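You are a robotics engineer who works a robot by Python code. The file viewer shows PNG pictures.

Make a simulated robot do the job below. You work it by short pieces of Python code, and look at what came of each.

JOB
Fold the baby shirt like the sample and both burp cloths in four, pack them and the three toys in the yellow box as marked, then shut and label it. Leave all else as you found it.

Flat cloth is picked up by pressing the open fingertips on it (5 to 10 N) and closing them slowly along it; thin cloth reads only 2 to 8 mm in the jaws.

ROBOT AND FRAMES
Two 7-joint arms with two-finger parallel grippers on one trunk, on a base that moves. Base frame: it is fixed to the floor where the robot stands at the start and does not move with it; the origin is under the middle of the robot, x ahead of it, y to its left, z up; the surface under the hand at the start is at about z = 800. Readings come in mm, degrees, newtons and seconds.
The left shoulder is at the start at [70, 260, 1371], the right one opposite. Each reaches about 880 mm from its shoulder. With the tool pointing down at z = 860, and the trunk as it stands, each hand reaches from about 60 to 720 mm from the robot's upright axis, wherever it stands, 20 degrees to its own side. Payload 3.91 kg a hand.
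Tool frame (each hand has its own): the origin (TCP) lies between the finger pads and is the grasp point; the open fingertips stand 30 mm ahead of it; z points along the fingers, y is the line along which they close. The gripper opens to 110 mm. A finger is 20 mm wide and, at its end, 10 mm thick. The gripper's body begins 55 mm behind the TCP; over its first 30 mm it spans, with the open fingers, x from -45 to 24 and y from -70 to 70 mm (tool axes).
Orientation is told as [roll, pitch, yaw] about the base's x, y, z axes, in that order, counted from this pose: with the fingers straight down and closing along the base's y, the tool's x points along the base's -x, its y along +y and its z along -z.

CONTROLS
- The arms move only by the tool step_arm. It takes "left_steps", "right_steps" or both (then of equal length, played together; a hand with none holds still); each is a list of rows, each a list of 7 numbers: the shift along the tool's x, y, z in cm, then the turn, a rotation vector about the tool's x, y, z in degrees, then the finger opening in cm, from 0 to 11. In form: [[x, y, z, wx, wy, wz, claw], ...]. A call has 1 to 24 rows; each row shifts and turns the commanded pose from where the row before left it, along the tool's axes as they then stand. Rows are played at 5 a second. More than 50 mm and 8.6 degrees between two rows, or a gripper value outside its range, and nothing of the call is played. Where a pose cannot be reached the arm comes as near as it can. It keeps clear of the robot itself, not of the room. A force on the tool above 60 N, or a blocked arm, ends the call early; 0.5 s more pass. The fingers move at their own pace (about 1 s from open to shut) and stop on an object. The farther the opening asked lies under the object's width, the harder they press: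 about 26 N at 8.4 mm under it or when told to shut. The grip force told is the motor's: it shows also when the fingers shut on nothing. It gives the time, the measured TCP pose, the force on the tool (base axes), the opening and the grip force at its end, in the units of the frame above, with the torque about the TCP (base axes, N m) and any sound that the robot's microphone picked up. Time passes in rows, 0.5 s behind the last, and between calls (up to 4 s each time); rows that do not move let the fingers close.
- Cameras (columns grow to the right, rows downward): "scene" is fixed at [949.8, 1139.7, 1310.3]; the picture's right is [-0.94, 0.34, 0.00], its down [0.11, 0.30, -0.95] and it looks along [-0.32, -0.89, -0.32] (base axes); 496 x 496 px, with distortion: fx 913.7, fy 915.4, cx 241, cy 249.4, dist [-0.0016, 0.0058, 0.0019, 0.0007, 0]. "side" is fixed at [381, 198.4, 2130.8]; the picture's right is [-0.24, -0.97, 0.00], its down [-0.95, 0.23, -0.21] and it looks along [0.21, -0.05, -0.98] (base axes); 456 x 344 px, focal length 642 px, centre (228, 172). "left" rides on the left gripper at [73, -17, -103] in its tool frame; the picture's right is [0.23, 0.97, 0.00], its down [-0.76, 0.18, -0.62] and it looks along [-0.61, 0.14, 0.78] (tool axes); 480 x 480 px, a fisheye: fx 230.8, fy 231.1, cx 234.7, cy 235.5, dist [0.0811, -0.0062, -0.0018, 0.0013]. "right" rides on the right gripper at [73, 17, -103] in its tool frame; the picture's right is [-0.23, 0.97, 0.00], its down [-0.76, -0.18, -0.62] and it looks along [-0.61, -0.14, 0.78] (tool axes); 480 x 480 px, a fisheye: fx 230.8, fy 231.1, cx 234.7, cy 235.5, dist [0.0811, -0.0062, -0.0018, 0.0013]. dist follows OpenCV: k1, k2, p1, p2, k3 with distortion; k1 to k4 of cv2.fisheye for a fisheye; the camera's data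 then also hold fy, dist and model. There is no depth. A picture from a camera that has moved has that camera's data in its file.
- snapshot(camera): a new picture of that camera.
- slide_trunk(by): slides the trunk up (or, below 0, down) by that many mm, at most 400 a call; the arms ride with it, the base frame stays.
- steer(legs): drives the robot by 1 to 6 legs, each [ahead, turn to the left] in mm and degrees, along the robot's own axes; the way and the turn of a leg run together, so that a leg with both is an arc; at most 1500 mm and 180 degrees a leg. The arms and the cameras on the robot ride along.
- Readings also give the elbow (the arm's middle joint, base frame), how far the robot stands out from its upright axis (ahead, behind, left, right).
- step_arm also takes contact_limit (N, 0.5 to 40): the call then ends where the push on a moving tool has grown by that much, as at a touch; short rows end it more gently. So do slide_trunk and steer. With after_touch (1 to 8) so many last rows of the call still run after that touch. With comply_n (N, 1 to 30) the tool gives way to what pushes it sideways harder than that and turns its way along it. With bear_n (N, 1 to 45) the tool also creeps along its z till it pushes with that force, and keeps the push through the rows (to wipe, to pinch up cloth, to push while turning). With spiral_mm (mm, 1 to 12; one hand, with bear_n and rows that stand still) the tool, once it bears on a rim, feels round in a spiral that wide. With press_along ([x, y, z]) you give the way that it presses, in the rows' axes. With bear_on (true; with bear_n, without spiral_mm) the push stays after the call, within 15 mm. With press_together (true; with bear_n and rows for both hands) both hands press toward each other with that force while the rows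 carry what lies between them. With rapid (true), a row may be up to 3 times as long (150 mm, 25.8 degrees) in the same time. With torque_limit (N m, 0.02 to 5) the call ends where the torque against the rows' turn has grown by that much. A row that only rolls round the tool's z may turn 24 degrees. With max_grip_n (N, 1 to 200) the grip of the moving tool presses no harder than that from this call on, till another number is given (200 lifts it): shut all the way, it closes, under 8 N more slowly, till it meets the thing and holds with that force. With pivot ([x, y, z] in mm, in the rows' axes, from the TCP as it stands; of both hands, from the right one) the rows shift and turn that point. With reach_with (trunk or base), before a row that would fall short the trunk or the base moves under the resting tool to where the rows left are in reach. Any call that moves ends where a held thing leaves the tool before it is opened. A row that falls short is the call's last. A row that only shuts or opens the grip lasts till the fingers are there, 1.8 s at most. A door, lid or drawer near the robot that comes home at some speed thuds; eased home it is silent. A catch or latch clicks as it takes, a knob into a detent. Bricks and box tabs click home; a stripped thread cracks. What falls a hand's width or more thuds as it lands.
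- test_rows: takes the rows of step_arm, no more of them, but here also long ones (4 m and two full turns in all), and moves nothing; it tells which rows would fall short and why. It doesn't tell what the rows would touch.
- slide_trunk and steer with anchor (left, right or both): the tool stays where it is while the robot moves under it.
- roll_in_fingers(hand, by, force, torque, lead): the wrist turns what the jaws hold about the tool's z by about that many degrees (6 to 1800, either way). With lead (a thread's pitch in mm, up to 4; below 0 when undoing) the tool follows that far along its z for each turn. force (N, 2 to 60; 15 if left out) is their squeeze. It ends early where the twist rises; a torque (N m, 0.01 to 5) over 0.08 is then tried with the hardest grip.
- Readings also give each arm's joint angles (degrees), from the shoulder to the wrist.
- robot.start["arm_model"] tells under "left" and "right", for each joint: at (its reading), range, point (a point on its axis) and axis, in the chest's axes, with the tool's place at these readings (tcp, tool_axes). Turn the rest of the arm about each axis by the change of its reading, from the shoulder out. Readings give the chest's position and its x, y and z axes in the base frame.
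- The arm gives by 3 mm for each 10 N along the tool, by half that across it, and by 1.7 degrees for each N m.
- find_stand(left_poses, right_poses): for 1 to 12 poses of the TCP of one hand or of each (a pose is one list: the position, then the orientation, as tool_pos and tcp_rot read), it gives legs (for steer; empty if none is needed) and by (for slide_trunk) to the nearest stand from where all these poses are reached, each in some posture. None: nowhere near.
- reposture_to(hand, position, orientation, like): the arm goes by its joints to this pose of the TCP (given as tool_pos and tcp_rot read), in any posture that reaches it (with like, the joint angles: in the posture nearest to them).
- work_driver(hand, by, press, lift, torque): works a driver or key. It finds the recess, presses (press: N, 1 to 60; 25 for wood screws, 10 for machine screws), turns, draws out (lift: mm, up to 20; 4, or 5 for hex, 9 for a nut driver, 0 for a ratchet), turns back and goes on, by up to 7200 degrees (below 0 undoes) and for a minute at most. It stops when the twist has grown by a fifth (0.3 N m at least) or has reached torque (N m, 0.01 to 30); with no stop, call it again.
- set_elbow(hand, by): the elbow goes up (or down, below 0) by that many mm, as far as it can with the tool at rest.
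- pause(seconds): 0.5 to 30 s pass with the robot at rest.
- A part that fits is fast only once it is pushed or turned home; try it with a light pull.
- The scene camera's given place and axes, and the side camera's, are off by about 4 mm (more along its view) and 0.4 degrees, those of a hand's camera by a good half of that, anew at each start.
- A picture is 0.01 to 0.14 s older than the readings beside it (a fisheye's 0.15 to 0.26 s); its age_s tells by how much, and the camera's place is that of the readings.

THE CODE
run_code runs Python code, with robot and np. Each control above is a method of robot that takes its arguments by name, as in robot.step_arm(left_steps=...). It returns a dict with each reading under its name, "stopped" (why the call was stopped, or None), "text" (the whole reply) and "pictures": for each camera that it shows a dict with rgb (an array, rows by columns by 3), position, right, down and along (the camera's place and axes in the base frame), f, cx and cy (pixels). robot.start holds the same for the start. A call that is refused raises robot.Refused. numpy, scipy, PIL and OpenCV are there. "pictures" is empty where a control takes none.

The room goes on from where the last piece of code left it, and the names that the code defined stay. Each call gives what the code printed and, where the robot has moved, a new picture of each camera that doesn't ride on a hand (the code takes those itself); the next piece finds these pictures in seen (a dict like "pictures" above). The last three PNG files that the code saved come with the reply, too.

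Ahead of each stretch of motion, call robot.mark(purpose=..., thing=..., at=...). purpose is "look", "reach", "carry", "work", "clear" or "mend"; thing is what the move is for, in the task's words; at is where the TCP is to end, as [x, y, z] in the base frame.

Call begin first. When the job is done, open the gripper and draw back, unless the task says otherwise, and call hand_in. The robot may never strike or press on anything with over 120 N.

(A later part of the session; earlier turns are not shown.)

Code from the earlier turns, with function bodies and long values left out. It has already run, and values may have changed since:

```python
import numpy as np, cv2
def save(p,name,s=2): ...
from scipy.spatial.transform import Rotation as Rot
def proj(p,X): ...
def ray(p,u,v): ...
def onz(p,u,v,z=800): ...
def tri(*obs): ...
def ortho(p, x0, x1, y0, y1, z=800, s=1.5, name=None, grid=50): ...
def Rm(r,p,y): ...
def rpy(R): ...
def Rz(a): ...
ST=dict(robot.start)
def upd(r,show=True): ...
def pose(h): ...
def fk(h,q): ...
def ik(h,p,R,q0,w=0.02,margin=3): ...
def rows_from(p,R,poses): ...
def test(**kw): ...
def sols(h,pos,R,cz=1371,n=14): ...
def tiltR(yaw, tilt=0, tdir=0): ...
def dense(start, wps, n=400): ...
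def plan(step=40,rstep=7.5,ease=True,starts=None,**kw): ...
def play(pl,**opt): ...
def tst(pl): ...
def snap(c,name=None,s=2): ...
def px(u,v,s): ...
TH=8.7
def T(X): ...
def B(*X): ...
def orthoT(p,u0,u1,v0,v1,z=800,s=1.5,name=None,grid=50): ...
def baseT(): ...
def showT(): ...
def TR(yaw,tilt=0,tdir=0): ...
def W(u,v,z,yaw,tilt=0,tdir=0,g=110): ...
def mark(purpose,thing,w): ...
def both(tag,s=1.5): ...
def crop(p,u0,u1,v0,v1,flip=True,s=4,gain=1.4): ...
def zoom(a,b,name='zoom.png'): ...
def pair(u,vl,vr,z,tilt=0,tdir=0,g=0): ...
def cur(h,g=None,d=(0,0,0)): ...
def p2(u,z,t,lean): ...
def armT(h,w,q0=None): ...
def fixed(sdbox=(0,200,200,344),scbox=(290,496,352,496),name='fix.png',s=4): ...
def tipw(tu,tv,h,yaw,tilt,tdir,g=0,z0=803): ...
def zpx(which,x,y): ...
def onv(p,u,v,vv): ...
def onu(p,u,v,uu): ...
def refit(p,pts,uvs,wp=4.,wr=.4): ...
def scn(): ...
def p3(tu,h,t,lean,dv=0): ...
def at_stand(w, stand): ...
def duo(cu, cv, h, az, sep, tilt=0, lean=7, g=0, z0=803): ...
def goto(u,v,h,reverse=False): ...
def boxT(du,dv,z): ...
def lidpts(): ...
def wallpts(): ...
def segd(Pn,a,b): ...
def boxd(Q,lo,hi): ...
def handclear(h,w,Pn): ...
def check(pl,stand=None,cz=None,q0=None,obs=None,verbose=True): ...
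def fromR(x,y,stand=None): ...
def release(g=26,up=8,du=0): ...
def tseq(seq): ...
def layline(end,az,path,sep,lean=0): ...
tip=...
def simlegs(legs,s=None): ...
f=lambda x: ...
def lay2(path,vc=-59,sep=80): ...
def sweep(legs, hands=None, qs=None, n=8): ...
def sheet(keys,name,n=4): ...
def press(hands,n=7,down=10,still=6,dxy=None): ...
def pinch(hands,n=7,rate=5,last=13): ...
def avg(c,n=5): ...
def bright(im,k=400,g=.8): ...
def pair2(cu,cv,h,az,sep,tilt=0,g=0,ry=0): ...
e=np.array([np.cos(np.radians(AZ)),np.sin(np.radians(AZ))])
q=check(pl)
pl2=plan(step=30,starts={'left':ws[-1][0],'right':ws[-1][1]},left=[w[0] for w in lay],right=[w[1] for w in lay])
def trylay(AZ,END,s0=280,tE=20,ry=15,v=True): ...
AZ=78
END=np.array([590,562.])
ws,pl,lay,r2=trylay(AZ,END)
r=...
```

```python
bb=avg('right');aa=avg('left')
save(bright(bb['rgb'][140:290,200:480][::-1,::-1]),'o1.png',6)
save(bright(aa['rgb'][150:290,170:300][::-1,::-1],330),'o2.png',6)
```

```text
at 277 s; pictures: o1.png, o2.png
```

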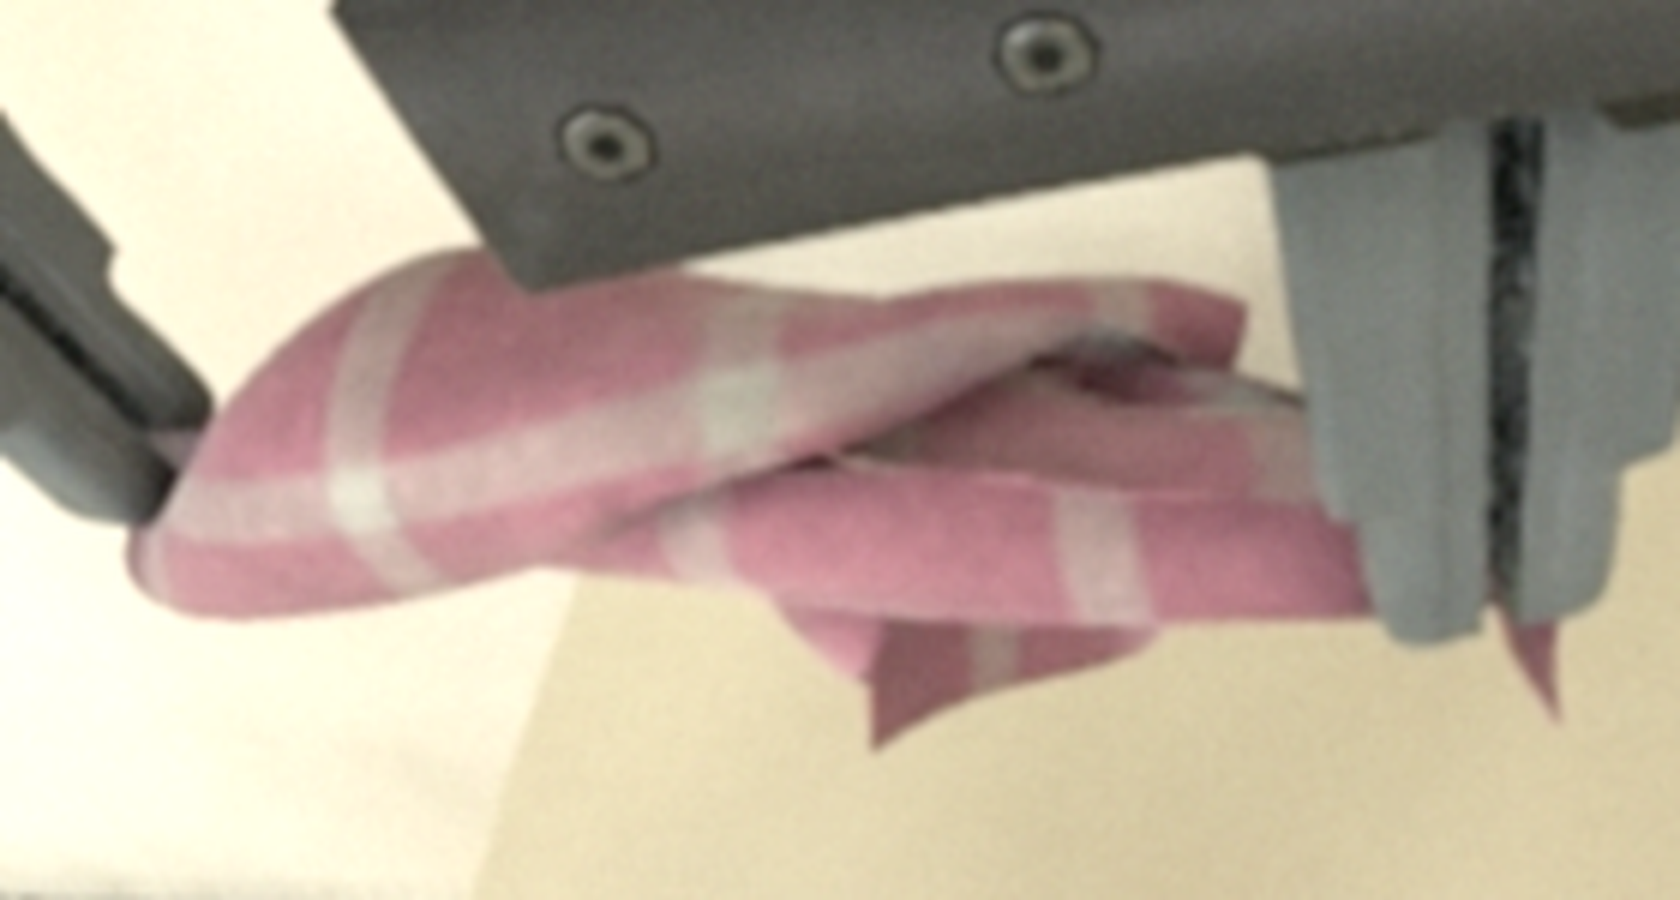

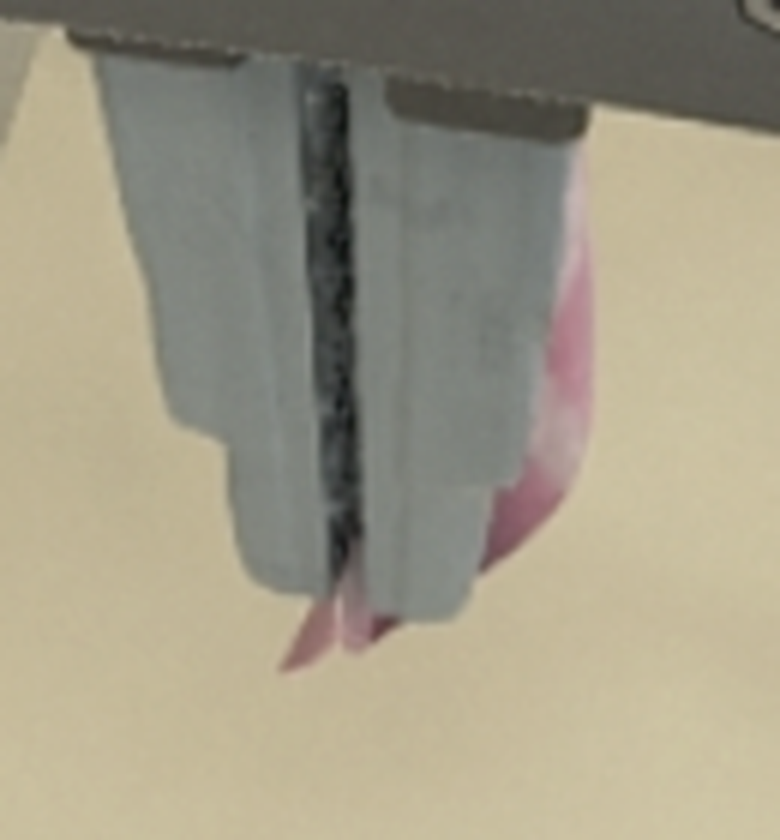

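```python
def pr(cu,cv,h,az,sep,yl,yr,tilt=0,lean=0):
    n=np.array([-np.sin(np.radians(az)),np.cos(np.radians(az))]);c=np.array([cu,cv]);out=[]
    for s,y in((1,yl),(-1,yr)):
        R=Rz(az+TH)@Rot.from_euler('y',-tilt,degrees=True).as_matrix()@Rot.from_euler('x',-s*lean,degrees=True).as_matrix()@Rm(0,0,y-az)
        t=B(*(c+s*n*sep/2),803+h);out.append((t-30*R[:,2],R,0))
    return tuple(out)
for yl in(90,120,150,180):
    ws=[pr(630,740,255,50,178,(yl-12)/2,85,8,4),pr(610,640,250,25,178,yl,70,5,8)]
    pl=plan(rstep=8.3,left=[w[0] for w in ws],right=[w[1] for w in ws]);print(yl);check(pl);r=tst(pl)
```

```text
90
left err 47 {'lid': (401, 'cam', 13), 'walls': (515, 'fing', 13)} q [83, -1, -86, 49, -82, 1, 170] elbow [ 332.  737. 1343.]
right err 0 {'lid': (184, 'upper', 13), 'walls': (366, 'fing', 13)} q [94, 24, -105, 116, -72, -11, 165] elbow [ 822.  374. 1404.]
rows 14 left hand would fall short: row 13, 14 (row 13: joint 5, 7 at its end (1 is at the shoulder); short by 12.0 mm and 8.0 degrees; another posture of the arm reaches the last pose; with reach_with the robot looks for a place from which the rows are in reach)
120
left err 64 {'lid': (410, 'cam', 17), 'walls': (510, 'fing', 17)} q [78, -15, -23, 4, -82, -62, 163] elbow [ 383.  684. 1344.]
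right err 0 {'lid': (182, 'upper', 17), 'walls': (366, 'fing', 17)} q [93, 24, -104, 116, -73, -11, 165] elbow [ 822.  374. 1401.]
rows 18 left hand would fall short: row 13, 14, 15, 16, 17, 18 (row 13: joint 5, 7 at its end (1 is at the shoulder); short by 6.0 mm and 6.0 degrees; another posture of the arm reaches the last pose; with reach_with the robot looks for a place from which the rows are in reach)
150
left err 84 {'lid': (424, 'body', 20), 'walls': (506, 'body', 20)} q [76, -14, -2, 4, -65, -81, 170] elbow [ 373.  693. 1328.]
right err 0 {'lid': (181, 'upper', 20), 'walls': (366, 'fing', 20)} q [93, 24, -104, 116, -73, -11, 165] elbow [ 822.  373. 1399.]
rows 21 left hand would fall short: row 13, 14, 15, 16, 17, 18, 19, 20, 21 (row 13: joint 5, 7 at its end (1 is at the shoulder); short by 7.0 mm and 8.0 degrees; another posture of the arm reaches the last pose; with reach_with the robot looks for a place from which the rows are in reach)
180
left err 109 {'lid': (415, 'body', 24), 'walls': (509, 'body', 24)} q [75, -18, 4, 4, -32, -87, 170] elbow [ 384.  678. 1326.]
right err 0 {'lid': (180, 'upper', 24), 'walls': (366, 'fing', 24)} q [92, 24, -103, 116, -74, -12, 165] elbow [ 823.  373. 1397.]
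rows 25 left hand would fall short: row 7, 8, 9, 10, 11, 12, 13 (row 7: joint 5, 7 at its end (1 is at the shoulder); short by 4.0 mm and 5.0 degrees; another posture of the arm reaches the last pose; with reach_with the robot looks for a place from which the rows are in reach)
at 277 s; pictures: scene, side
```

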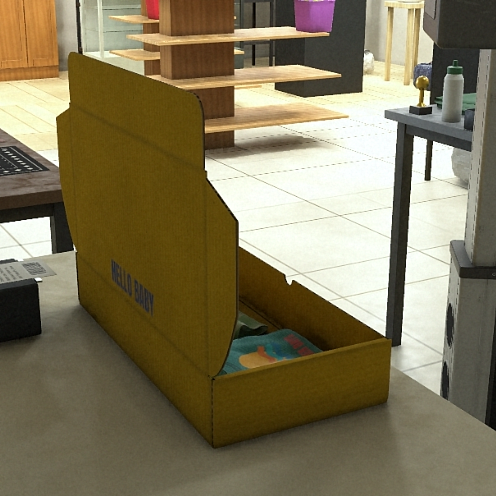

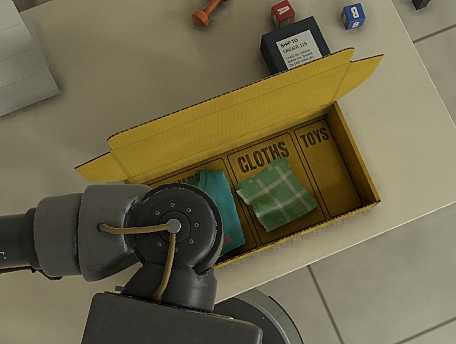

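```python
print({k:v for k,v in ST.items() if 'trunk' in k})
def q_(pl):
    n=len(next(iter(pl.values())));k=int(np.ceil(n/24))
    r=robot.test_rows(**{h+'_steps':rows_from(*pose(h),pl[h][::-1][::k][::-1]) for h in pl});return r['text']
for (cu,cv,h,az,yl,yr,tl,ln) in[(560,750,240,-15,85,70,0,8),(560,750,200,-15,90,65,0,8),(540,770,200,-20,95,65,0,8),(540,770,200,-20,95,65,0,0),(540,770,160,-20,100,60,0,4),(580,720,200,-15,85,55,0,4)]:
    ws=[pr(610,790,(h+258)/2,35,178,(yl-12)/2,(93+yr)/2,6,ln/2),pr(cu,cv,h,az,178,yl,yr,tl,ln)]
    pl=plan(rstep=8.3,left=[w[0] for w in ws],right=[w[1] for w in ws]);print((cu,cv,h,az,yl,yr,tl,ln),len(pl['left']),q_(pl)[:330])
```

```text
{'trunk travel left (down, up)': [-898.0, 42.0]}
(560, 750, 240, -15, 85, 70, 0, 8) 14 left hand would fall short: row 13 (row 13: joint 3 at its end (1 is at the shoulder); short by 7.0 mm and 7.0 degrees; another posture of the arm reaches the last pose; with reach_with the robot looks for a place from which the rows are in reach)
(560, 750, 200, -15, 90, 65, 0, 8) 14 left hand would fall short: row 12, 13 (row 12: joint 3 at its end (1 is at the shoulder); short by 6.0 mm and 5.0 degrees; another posture of the arm reaches the last pose; with reach_with the robot looks for a place from which the rows are in reach)
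(540, 770, 200, -20, 95, 65, 0, 8) 15 left hand would fall short: row 13, 14, 15 (row 13: joint 3 at its end (1 is at the shoulder); short by 6.0 mm and 8.0 degrees; another posture of the arm reaches the last pose; with reach_with the robot looks for a place from which the rows are in reach)
(540, 770, 200, -20, 95, 65, 0, 0) 15 left hand would fall short: row 14 (row 14: the arm would meet the other arm; short by 3.0 mm and 4.0 degrees; another posture of the arm reaches the last pose; with reach_with the robot looks for a place from which the rows are in reach)
right hand would fall short: row 14 (row 14: the arm would meet the other arm; short by 18.
(540, 770, 160, -20, 100, 60, 0, 4) 15 left hand would fall short: row 13, 14, 15 (row 13: joint 3, 7 at its end (1 is at the shoulder); short by 5.0 mm and 4.0 degrees; another posture of the arm reaches the last pose; with reach_with the robot looks for a place from which the rows are in reach)
right hand would fall short: row 15 (row 15: the arm would meet the oth
(580, 720, 200, -15, 85, 55, 0, 4) 14 left hand would fall short: row 14 (row 14: joint 3, 7 at its end (1 is at the shoulder); short by 9.0 mm and 4.0 degrees; another posture of the arm reaches the last pose; with reach_with the robot looks for a place from which the rows are in reach)
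right hand would fall short: row 14 (row 14: joint 5, 7 at its end (1 is at the
at 277 s; pictures: scene, side
```

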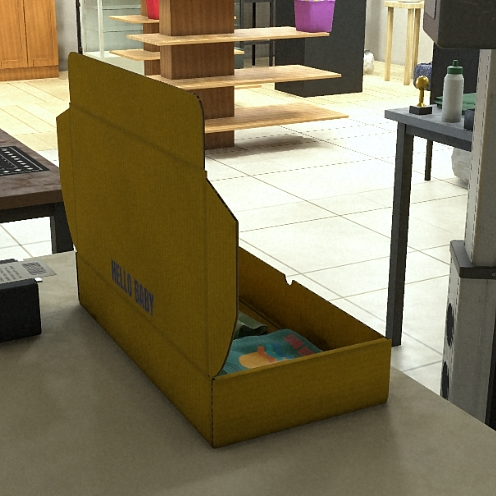

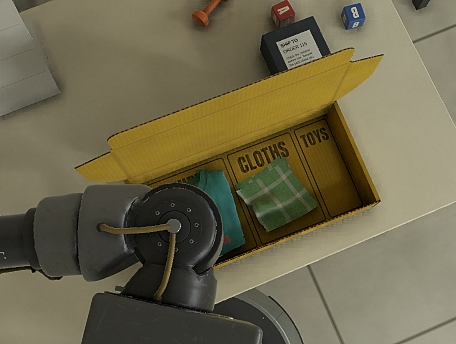

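```python
ws=[pr(590,760,245,12,178,74,74,0,8)]
pl=plan(rstep=8.3,left=[w[0] for w in ws],right=[w[1] for w in ws]);check(pl);t=q_(pl);print(t)
if 'every row' in t:
    mark('mend','pink burp cloth: unwind its corner',ws[-1][0])
    r=play(pl);a,b=both('60')
```

```text
left err 0 {'lid': (513, 'body', 0), 'walls': (595, 'upper', 9)} q [90, -13, -145, 22, -60, 57, 158] elbow [ 379.  691. 1364.]
right err 0 {'lid': (197, 'upper', 11), 'walls': (448, 'cam', 11)} q [91, 9, -101, 87, -72, -3, 149] elbow [ 753.  448. 1387.]
every row is in reach
t 279.9 stopped: None base [220.0, 281.3, 63.8] chest [218.0, 282.8, 1388.1]
  left [435.9, 924.8, 1077.0] [-3.8, 7.7, 82.3] F [2.0, -6.9, 0.0] gap 2.0 25.8 q [90, -14, -146, 22, -60, 59, 159] el [271.0, 739.0, 1362.0]
  right [500.4, 755.3, 1077.1] [3.7, -7.7, 82.3] F [-2.0, 6.7, 0.0] gap 2.0 26.2 q [90, 10, -100, 88, -73, -4, 149] el [678.0, 557.0, 1383.0]
  > left joints allow a turn about the tool's z of: [340.0, -10.0]
  > right joints allow a turn about the tool's z of: [20.0, -340.0]
at 280 s; pictures: scene, side, both.png
```

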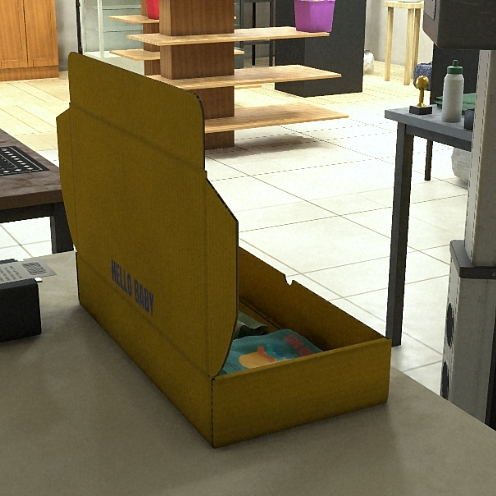

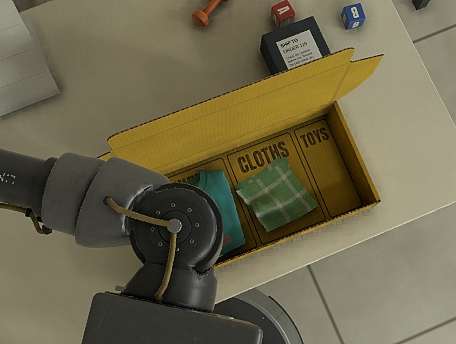

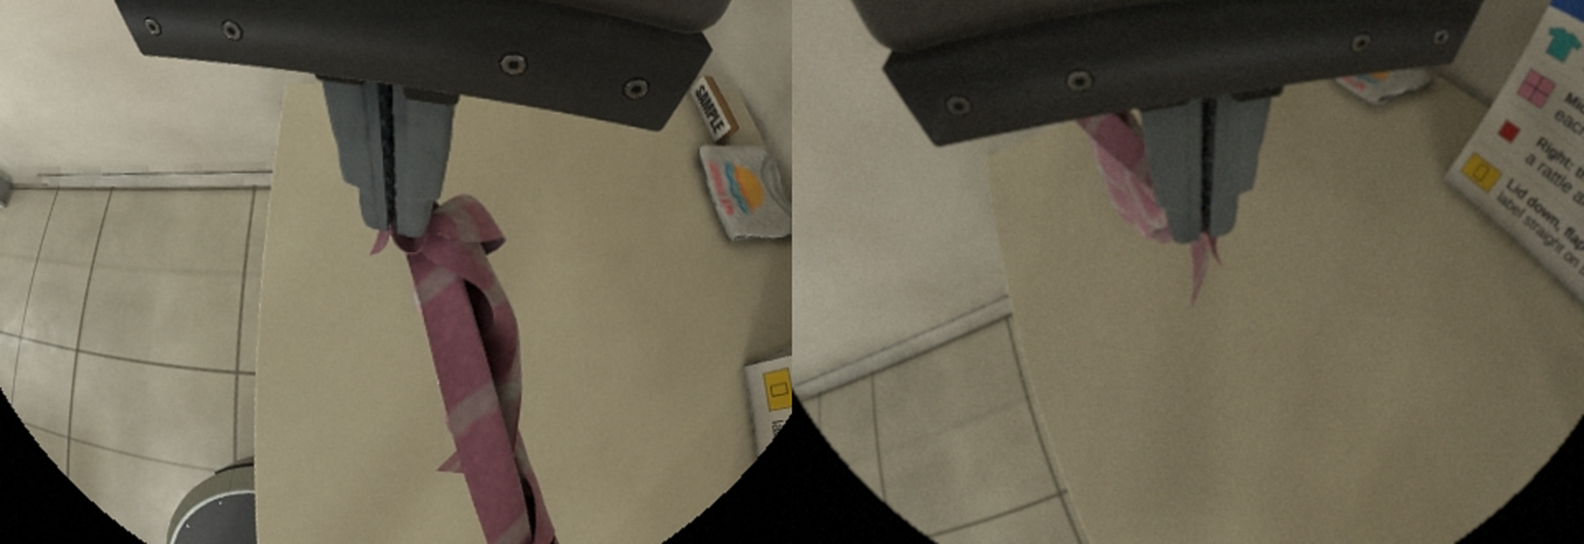

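```python
bb=avg('right');aa=avg('left')
save(bright(aa['rgb'][0:260,110:300][::-1,::-1],330),'o1.png',4.5)
save(bright(bb['rgb'][120:290,190:330][::-1,::-1],330),'o2.png',5)
```

```text
at 282 s; pictures: o1.png, o2.png
```

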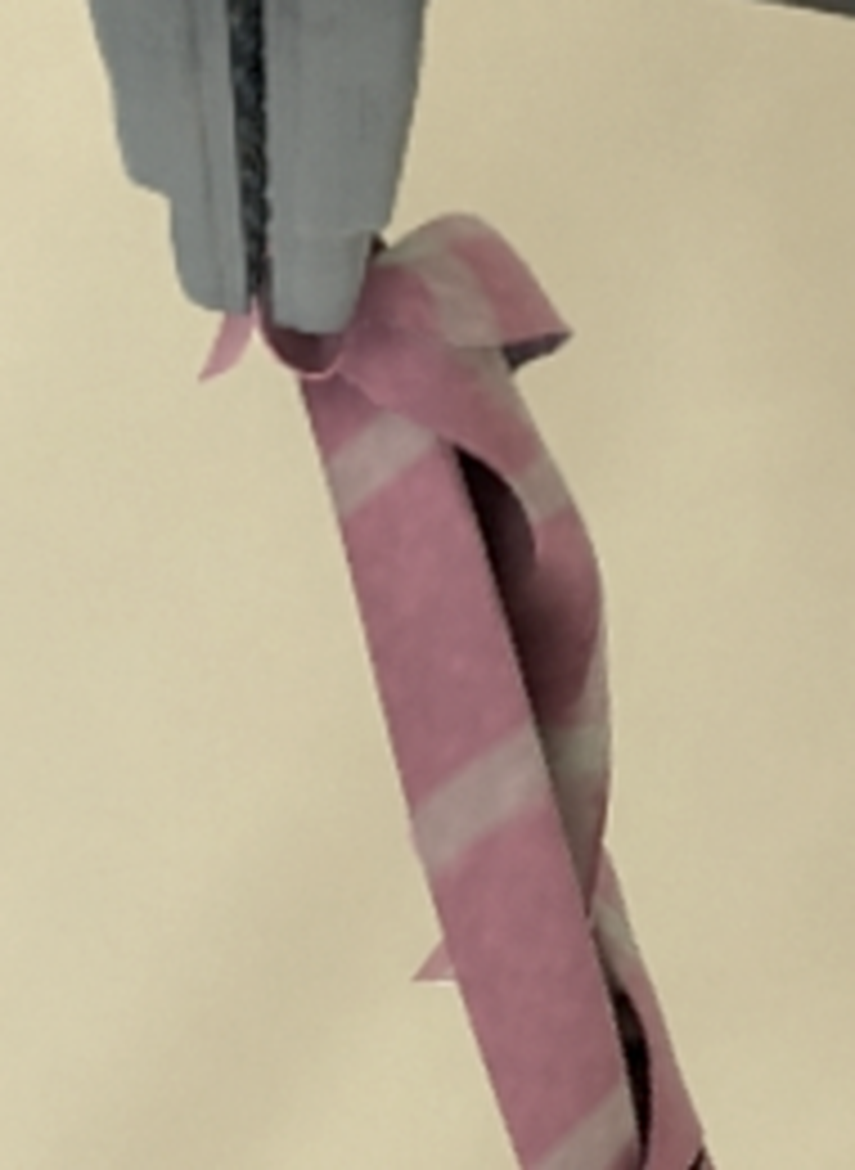

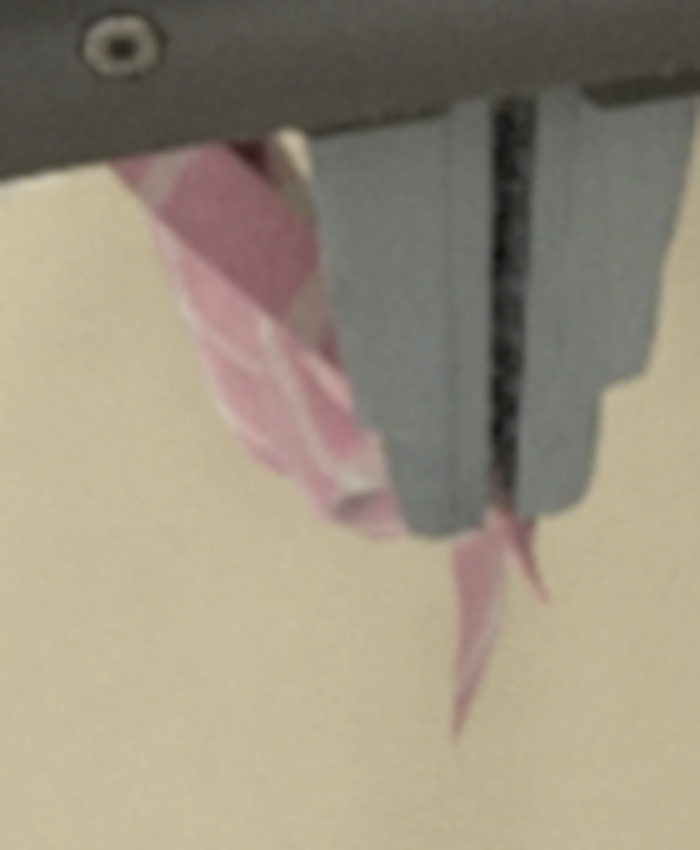

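```python
def pr(cu,cv,h,az,sep,yl,yr,tilt=0,lean=0,g=0):
    n=np.array([-np.sin(np.radians(az)),np.cos(np.radians(az))]);c=np.array([cu,cv]);out=[]
    lean=np.broadcast_to(lean,2);tilt=np.broadcast_to(tilt,2);h=np.broadcast_to(h,2);sep=np.broadcast_to(sep,2)
    for i,(s,y) in enumerate(((1,yl),(-1,yr))):
        R=Rz(az+TH)@Rot.from_euler('y',-tilt[i],degrees=True).as_matrix()@Rot.from_euler('x',-s*lean[i],degrees=True).as_matrix()@Rm(0,0,y-az)
        t=B(*(c+s*n*sep[i]/2),803+h[i]);out.append((t-30*R[:,2],R,g))
    return tuple(out)
def dplan(ws,**k): return plan(left=[w[0] for w in ws],right=[w[1] for w in ws],**k)
def lay3(az,END,yl,yr,s0=260,le=25):
    END=np.array(END,float);e=np.array([np.cos(np.radians(az)),np.sin(np.radians(az))])
    return [pr(*(END+e*s),h,az,sp,a,b,t,l) for s,h,sp,a,b,t,l in[(s0,250,172,yl-8,yr+6,(8,12),(12,4)),(s0-22,210,172,yl-8,yr+6,(8,14),(12,4)),(145,118,174,yl-3,yr+3,(6,16),(le*.6,4)),(58,45,176,yl,yr,(4,16),(le*.8,4)),(0,(12,8),178,yl,yr,(4,16),(le,4))]]
for st,az,END,yl,yr in[((260,245,55.1),35,(560,600),85,55),((260,245,55.1),40,(560,590),90,55),((306,311,55.1),35,(590,640),90,55),((306,311,55.1),30,(580,640),90,55)]:
    ws=[tuple(at_stand(x,st) for x in w) for w in lay3(az,END,yl,yr)]
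    print(st,az,END,q_(dplan(ws,rstep=8.3))[:400])
```

```text
(260, 245, 55.1) 35 (560, 600) left hand would fall short: row 1, 2, 3, 4, 5 (row 1: joint 3 at its end (1 is at the shoulder); short by 5.0 mm and 0.0 degrees; another posture of the arm reaches the last pose; with reach_with the robot looks for a place from which the rows are in reach)
(260, 245, 55.1) 40 (560, 590) left hand would fall short: row 2, 3, 4, 5 (row 2: joint 3, 7 at its end (1 is at the shoulder); short by 25.0 mm and 1.0 degrees; another posture of the arm reaches the last pose; with reach_with the robot looks for a place from which the rows are in reach)
(306, 311, 55.1) 35 (590, 640) left hand would fall short: row 2, 3, 4, 5 (row 2: joint 3, 7 at its end (1 is at the shoulder); short by 19.0 mm and 1.0 degrees; another posture of the arm reaches the last pose; with reach_with the robot looks for a place from which the rows are in reach)
(306, 311, 55.1) 30 (580, 640) left hand would fall short: row 2, 3, 4, 5 (row 2: joint 3, 7 at its end (1 is at the shoulder); short by 21.0 mm and 1.0 degrees; another posture of the arm reaches the last pose; with reach_with the robot looks for a place from which the rows are in reach)
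at 282 s; pictures: scene, side
```

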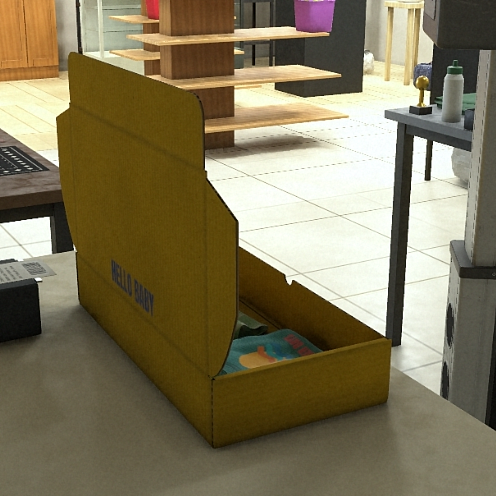

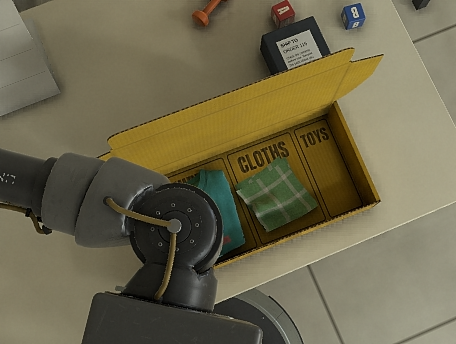

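```python
for st,az,END,yl,yr,s0 in[((260,245,55.1),35,(520,590),80,55,235),((317,327,55.1),32,(530,650),80,58,260),((317,327,55.1),35,(535,650),85,58,260),((329,343,55.1),35,(545,665),85,58,260)]:
    W3=lay3(az,END,yl,yr,s0)
    ws=[tuple(at_stand(x,st) for x in w) for w in W3]
    pl=dplan(ws,rstep=8.3);print(st,az,END,len(pl['left']),q_(pl)[:400]);check(pl,obs={'x':np.array([[0,0,0.]])})
```

```text
(260, 245, 55.1) 35 (520, 590) 14 every row is in reach
left err 71 {'x': (1137, 'fing', 13)} q [55, -5, -61, 4, -70, -5, 107] elbow [ 315.  675. 1183.]
right err 0 {'x': (1107, 'fing', 13)} q [55, 14, -106, 97, -68, -53, 170] elbow [ 736.  368. 1169.]
(317, 327, 55.1) 32 (530, 650) 14 right hand would fall short: row 11, 12, 14 (row 11: joint 5, 7 at its end (1 is at the shoulder); short by 10.0 mm and 1.0 degrees; another posture of the arm reaches the last pose; with reach_with the robot looks for a place from which the rows are in reach)
left err 93 {'x': (1109, 'fing', 13)} q [53, -2, -59, 4, -73, -6, 104] elbow [ 298.  681. 1172.]
right err 9 {'x': (1070, 'fing', 13)} q [43, 11, -93, 97, -82, -63, 170] elbow [ 695.  341. 1113.]
(317, 327, 55.1) 35 (535, 650) 14 every row is in reach
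left err 98 {'x': (1108, 'fing', 13)} q [52, -2, -58, 4, -72, -6, 108] elbow [ 297.  680. 1171.]
right err 3 {'x': (1076, 'fing', 13)} q [44, 12, -93, 98, -82, -63, 170] elbow [ 702.  339. 1116.]
(329, 343, 55.1) 35 (545, 665) 14 right hand would fall short: row 14 (row 14: joint 5, 7 at its end (1 is at the shoulder); short by 19.0 mm and 0.0 degrees; another posture of the arm reaches the last pose; with reach_with the robot looks for a place from which the rows are in reach)
left err 100 {'x': (1106, 'fing', 13)} q [52, -2, -58, 4, -73, -6, 108] elbow [ 296.  680. 1170.]
right err 4 {'x': (1074, 'fing', 13)} q [44, 12, -93, 98, -82, -63, 170] elbow [ 701.  339. 1115.]
at 282 s; pictures: scene, side
```

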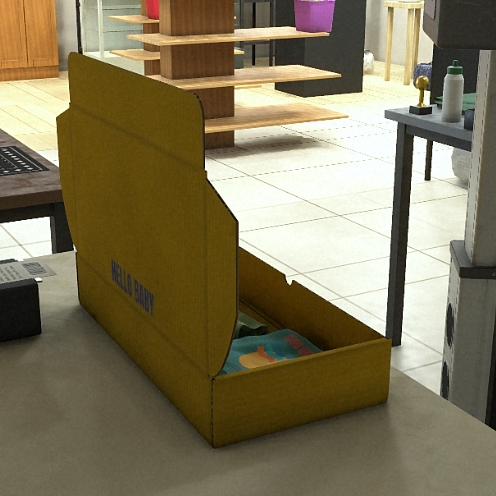

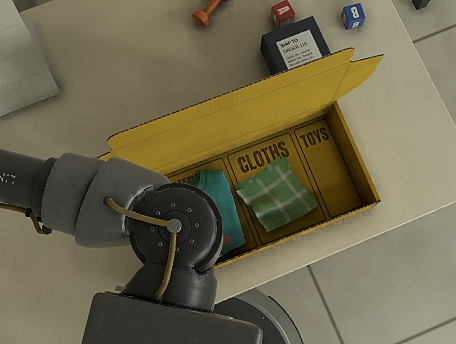

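```python
W3=lay3(35,(522,590),80,56,236)
pl=dplan(W3,rstep=8.3);t=q_(pl);print(t);check({'right':pl['right']})
if 'every row' in t:
    mark('mend','pink burp cloth: lay it out flat',W3[-1][0])
    r=play(dplan(W3[:1],step=30));a,b=both('61')
    aa=avg('left');save(bright(aa['rgb'][0:300,60:330][::-1,::-1],330),'o1.png',3.5)
```

```text
every row is in reach
right err 0 {'lid': (73, 'elbow', 13), 'walls': (183, 'cam', 13)} q [57, 13, -108, 97, -67, -51, 170] elbow [ 738.  374. 1176.]
t 283.8 stopped: None base [220.0, 281.3, 63.8] chest [218.8, 282.3, 1388.4]
  left [531.1, 890.8, 1081.8] [-14.0, 0.2, 80.0] F [1.8, -1.9, -0.4] gap 2.0 25.5 q [89, -18, -128, 21, -58, 41, 159] el [293.0, 717.0, 1364.0]
  right [655.7, 756.0, 1081.9] [-1.9, -12.0, 71.3] F [-1.6, 1.0, 0.2] gap 2.0 26.0 q [92, 22, -103, 83, -73, -8, 144] el [742.0, 508.0, 1392.0]
  > left joints allow a turn about the tool's z of: [360.0, -10.0]
  > right joints allow a turn about the tool's z of: [30.0, -330.0]
at 285 s; pictures: scene, side, both.png, o1.png
```

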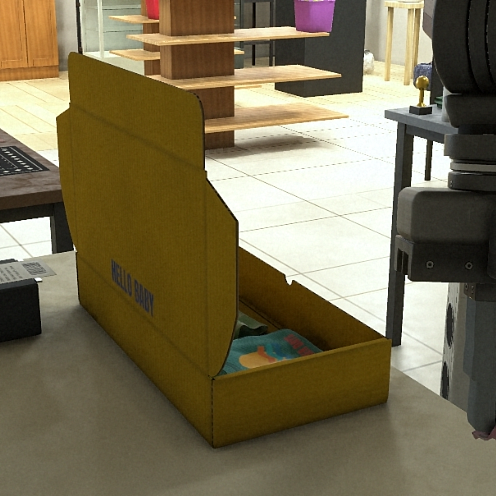

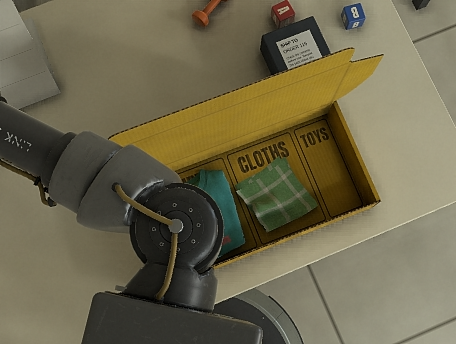

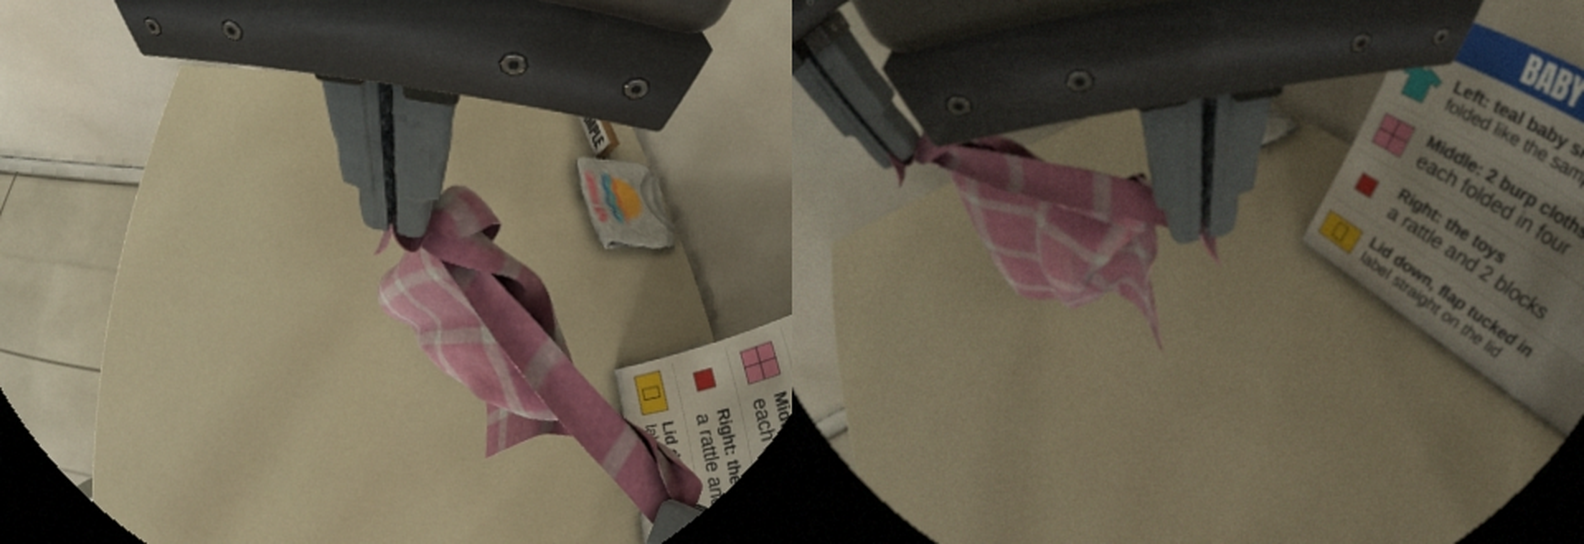

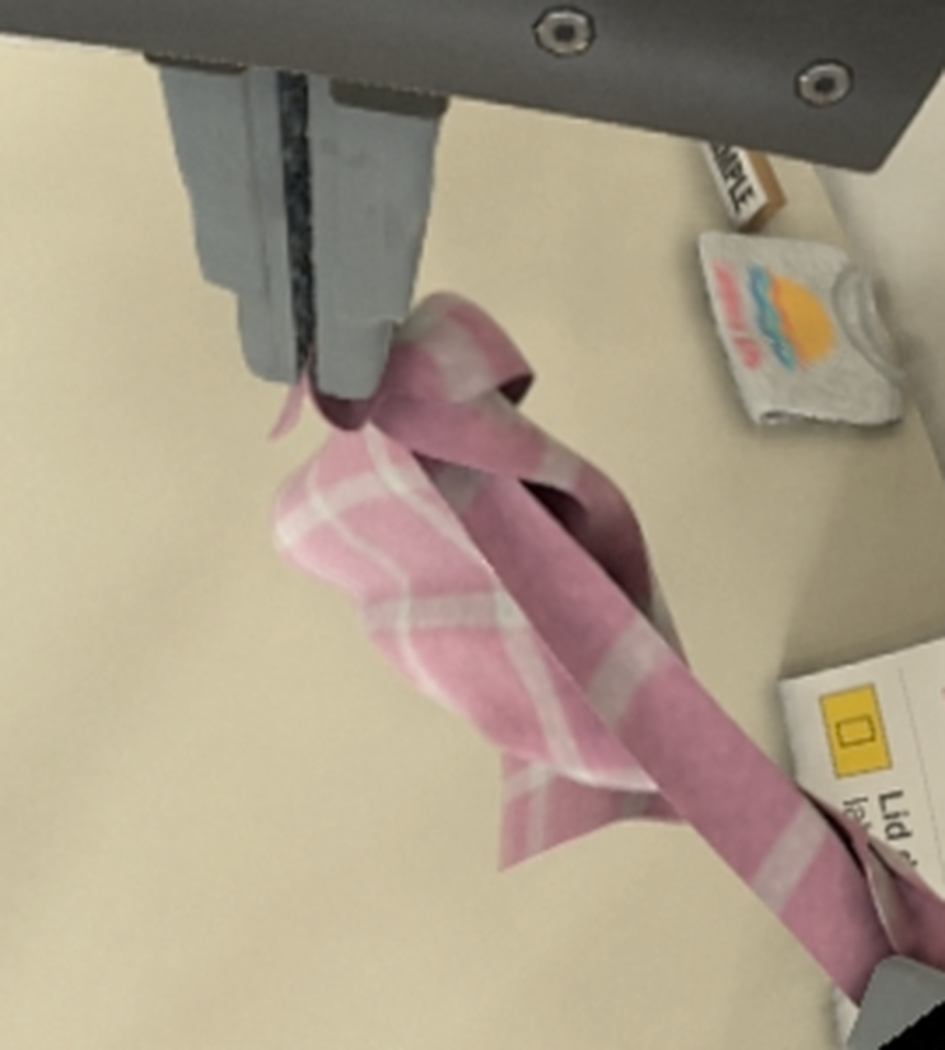

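```python
def bpx(x,y,s=1.65):
    x=(x+.5)/s-.5;y=(y+.5)/s-.5
    if x>=480: x-=480
    return (479-x,329-y)
X=tri([(a,*bpx(487,456)),(b,*bpx(1161,350))]) if False else None
def tri2(p1,u1,p2,u2):
    d1=ray(p1,*u1);d2=ray(p2,*u2)
    d1=d1[1] if isinstance(d1,tuple) else d1; d2=d2[1] if isinstance(d2,tuple) else d2
    o1=np.array(p1['position']);o2=np.array(p2['position'])
    t=np.linalg.lstsq(np.c_[d1,-d2],o2-o1,rcond=None)[0];A_=o1+t[0]*d1;B_=o2+t[1]*d2
    return T((A_+B_)/2).round(1),round(float(np.linalg.norm(A_-B_)),1)
print(tri2(a,bpx(487,456),b,bpx(1161,350)))
print(T(tip('left')),T(tip('right')))
bb=avg('right');save(bright(bb['rgb'][100:270,210:450][::-1,::-1],360),'o2.png',6)
```

```text
(array([750.9, 674.9, 903.4]), 3.9)
[ 779.57927524  687.78653778 1052.69130555] [ 856.24689767  529.7755391  1052.57170508]
at 286 s; pictures: o2.png
```

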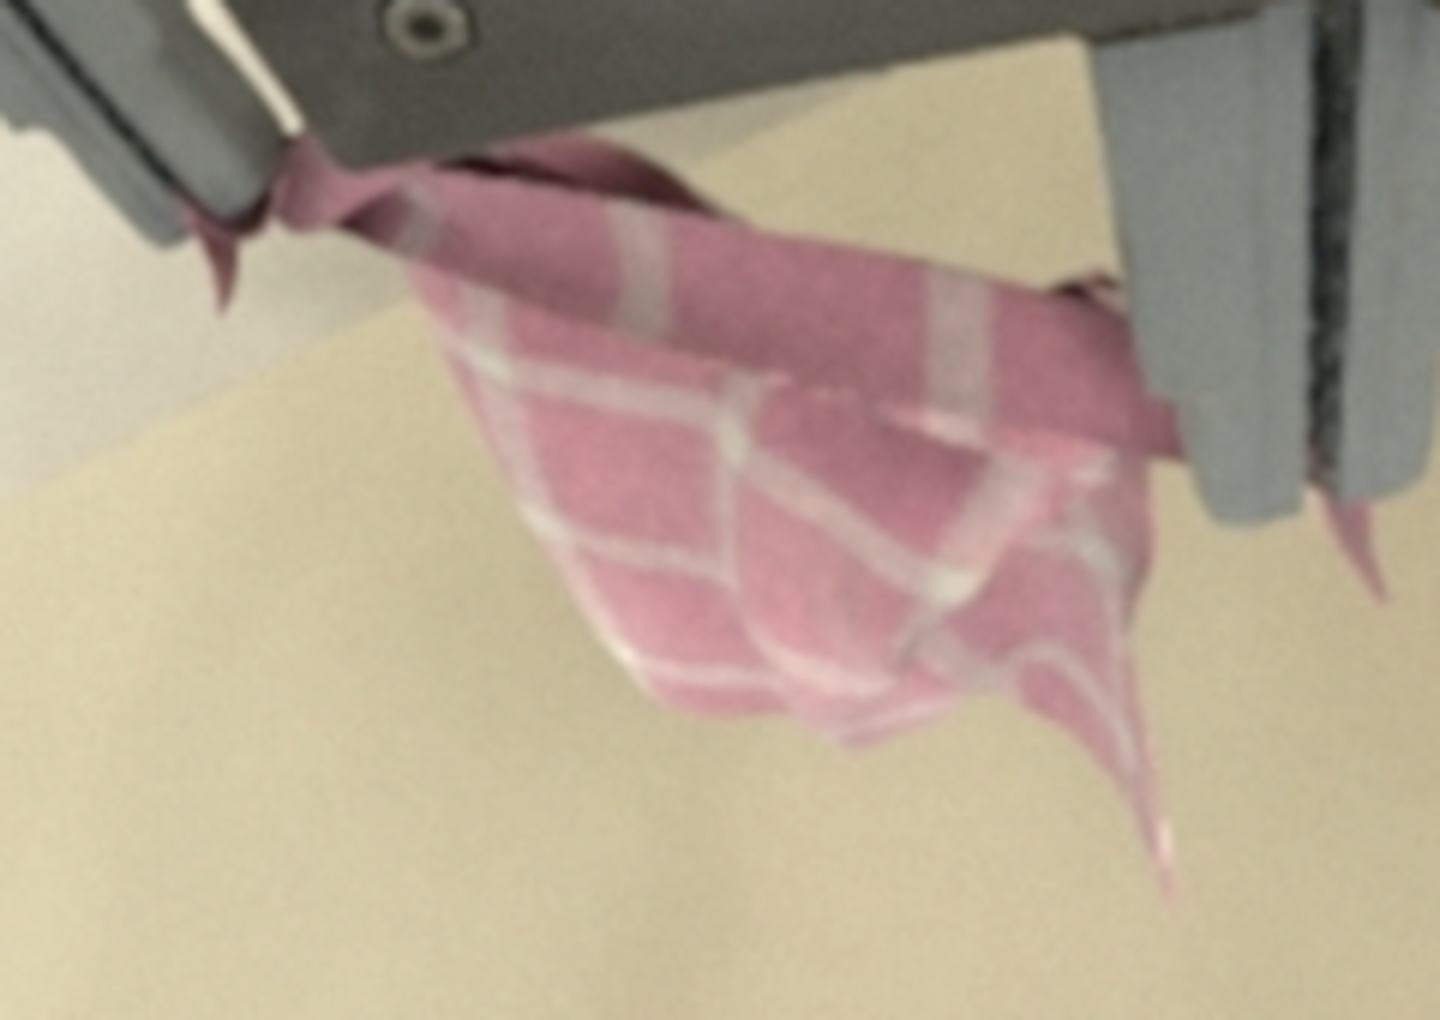

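```python
for le,ex,yl in[(55,20,80),(70,30,85),(70,30,100),(80,35,105)]:
    fin=pr(522,590,(34,8),35,(178+2*ex,178),yl,56,(0,16),(le,4))
    pl=dplan(W3[1:]+[fin],rstep=8.3,step=30);print(le,ex,yl,len(pl['left']),q_(pl)[:300])
    w=fin[0];print(' low',min((T(w[0]+w[1]@np.array([x,y,z]))[2]) for x in(-45,24) for y in(-70,70) for z in(-55,-110)), T(w[0]+w[1]@[0,0,-170]))
```

```text
55 20 80 17 every row is in reach
 low 819.1427810757884 [365.51090636 813.48958716 951.71528727]
70 30 85 19 every row is in reach
 low 791.3970340661451 [345.94729514 841.42931953 905.40402867]
70 30 100 19 every row is in reach
 low 799.9482405612231 [345.94729514 841.42931953 905.40402867]
80 35 105 21 left hand would fall short: row 20, 21 (row 20: joint 7 at its end (1 is at the shoulder); short by 6.0 mm and 4.0 degrees; the last pose is in reach with the trunk moved by -100.0 mm; with reach_with the robot looks for a place from which the rows are in reach)
 low 786.538662855422 [337.9040176  852.91631031 871.72963553]
at 286 s; pictures: scene, side
```

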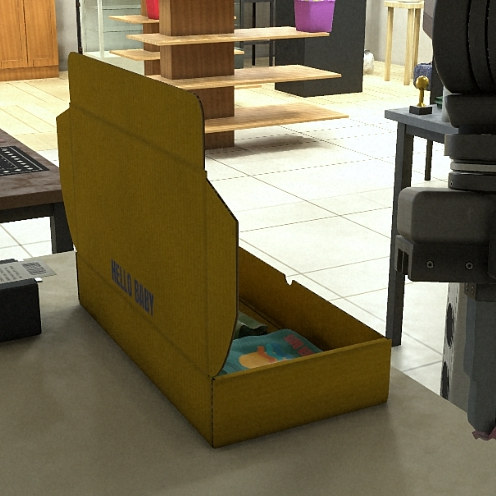

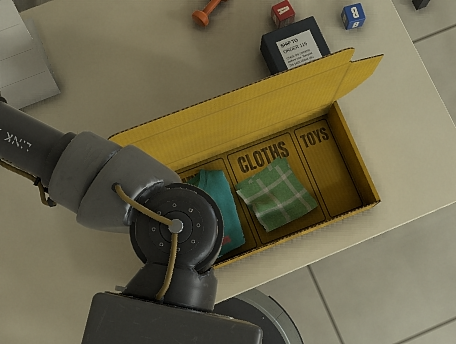

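```python
pl=dplan(W3[1:],rstep=8.3,step=26)
r=play(pl);a,b=both('62')
aa=avg('left');bb=avg('right');aa['rgb']=bright(aa['rgb'],330);bb['rgb']=bright(bb['rgb'],360)
orthoT(aa,430,820,480,870,805,2.4,'o1.png',50);orthoT(bb,430,820,480,870,805,2.4,'o2.png',50)
```

```text
t 289.3 stopped: None base [220.0, 281.3, 63.8] chest [217.9, 282.4, 1387.8]
  left [354.4, 734.5, 841.4] [-21.3, 14.2, 84.9] F [3.9, -4.6, -0.7] gap 2.0 25.9 q [52, 21, -87, 74, -54, -9, 156] el [49.0, 766.0, 1167.0]
  right [482.0, 589.1, 840.9] [-2.0, -16.5, 65.9] F [-4.0, 3.9, 0.5] gap 2.0 26.6 q [57, 14, -108, 98, -67, -52, 170] el [673.1, 482.0, 1175.0]
  > left joints allow a turn about the tool's z of: [360.0, -40.0]
  > right joints allow a turn about the tool's z of: [30.0, -360.0]
at 290 s; pictures: scene, side, both.png, o1.png, o2.png
```

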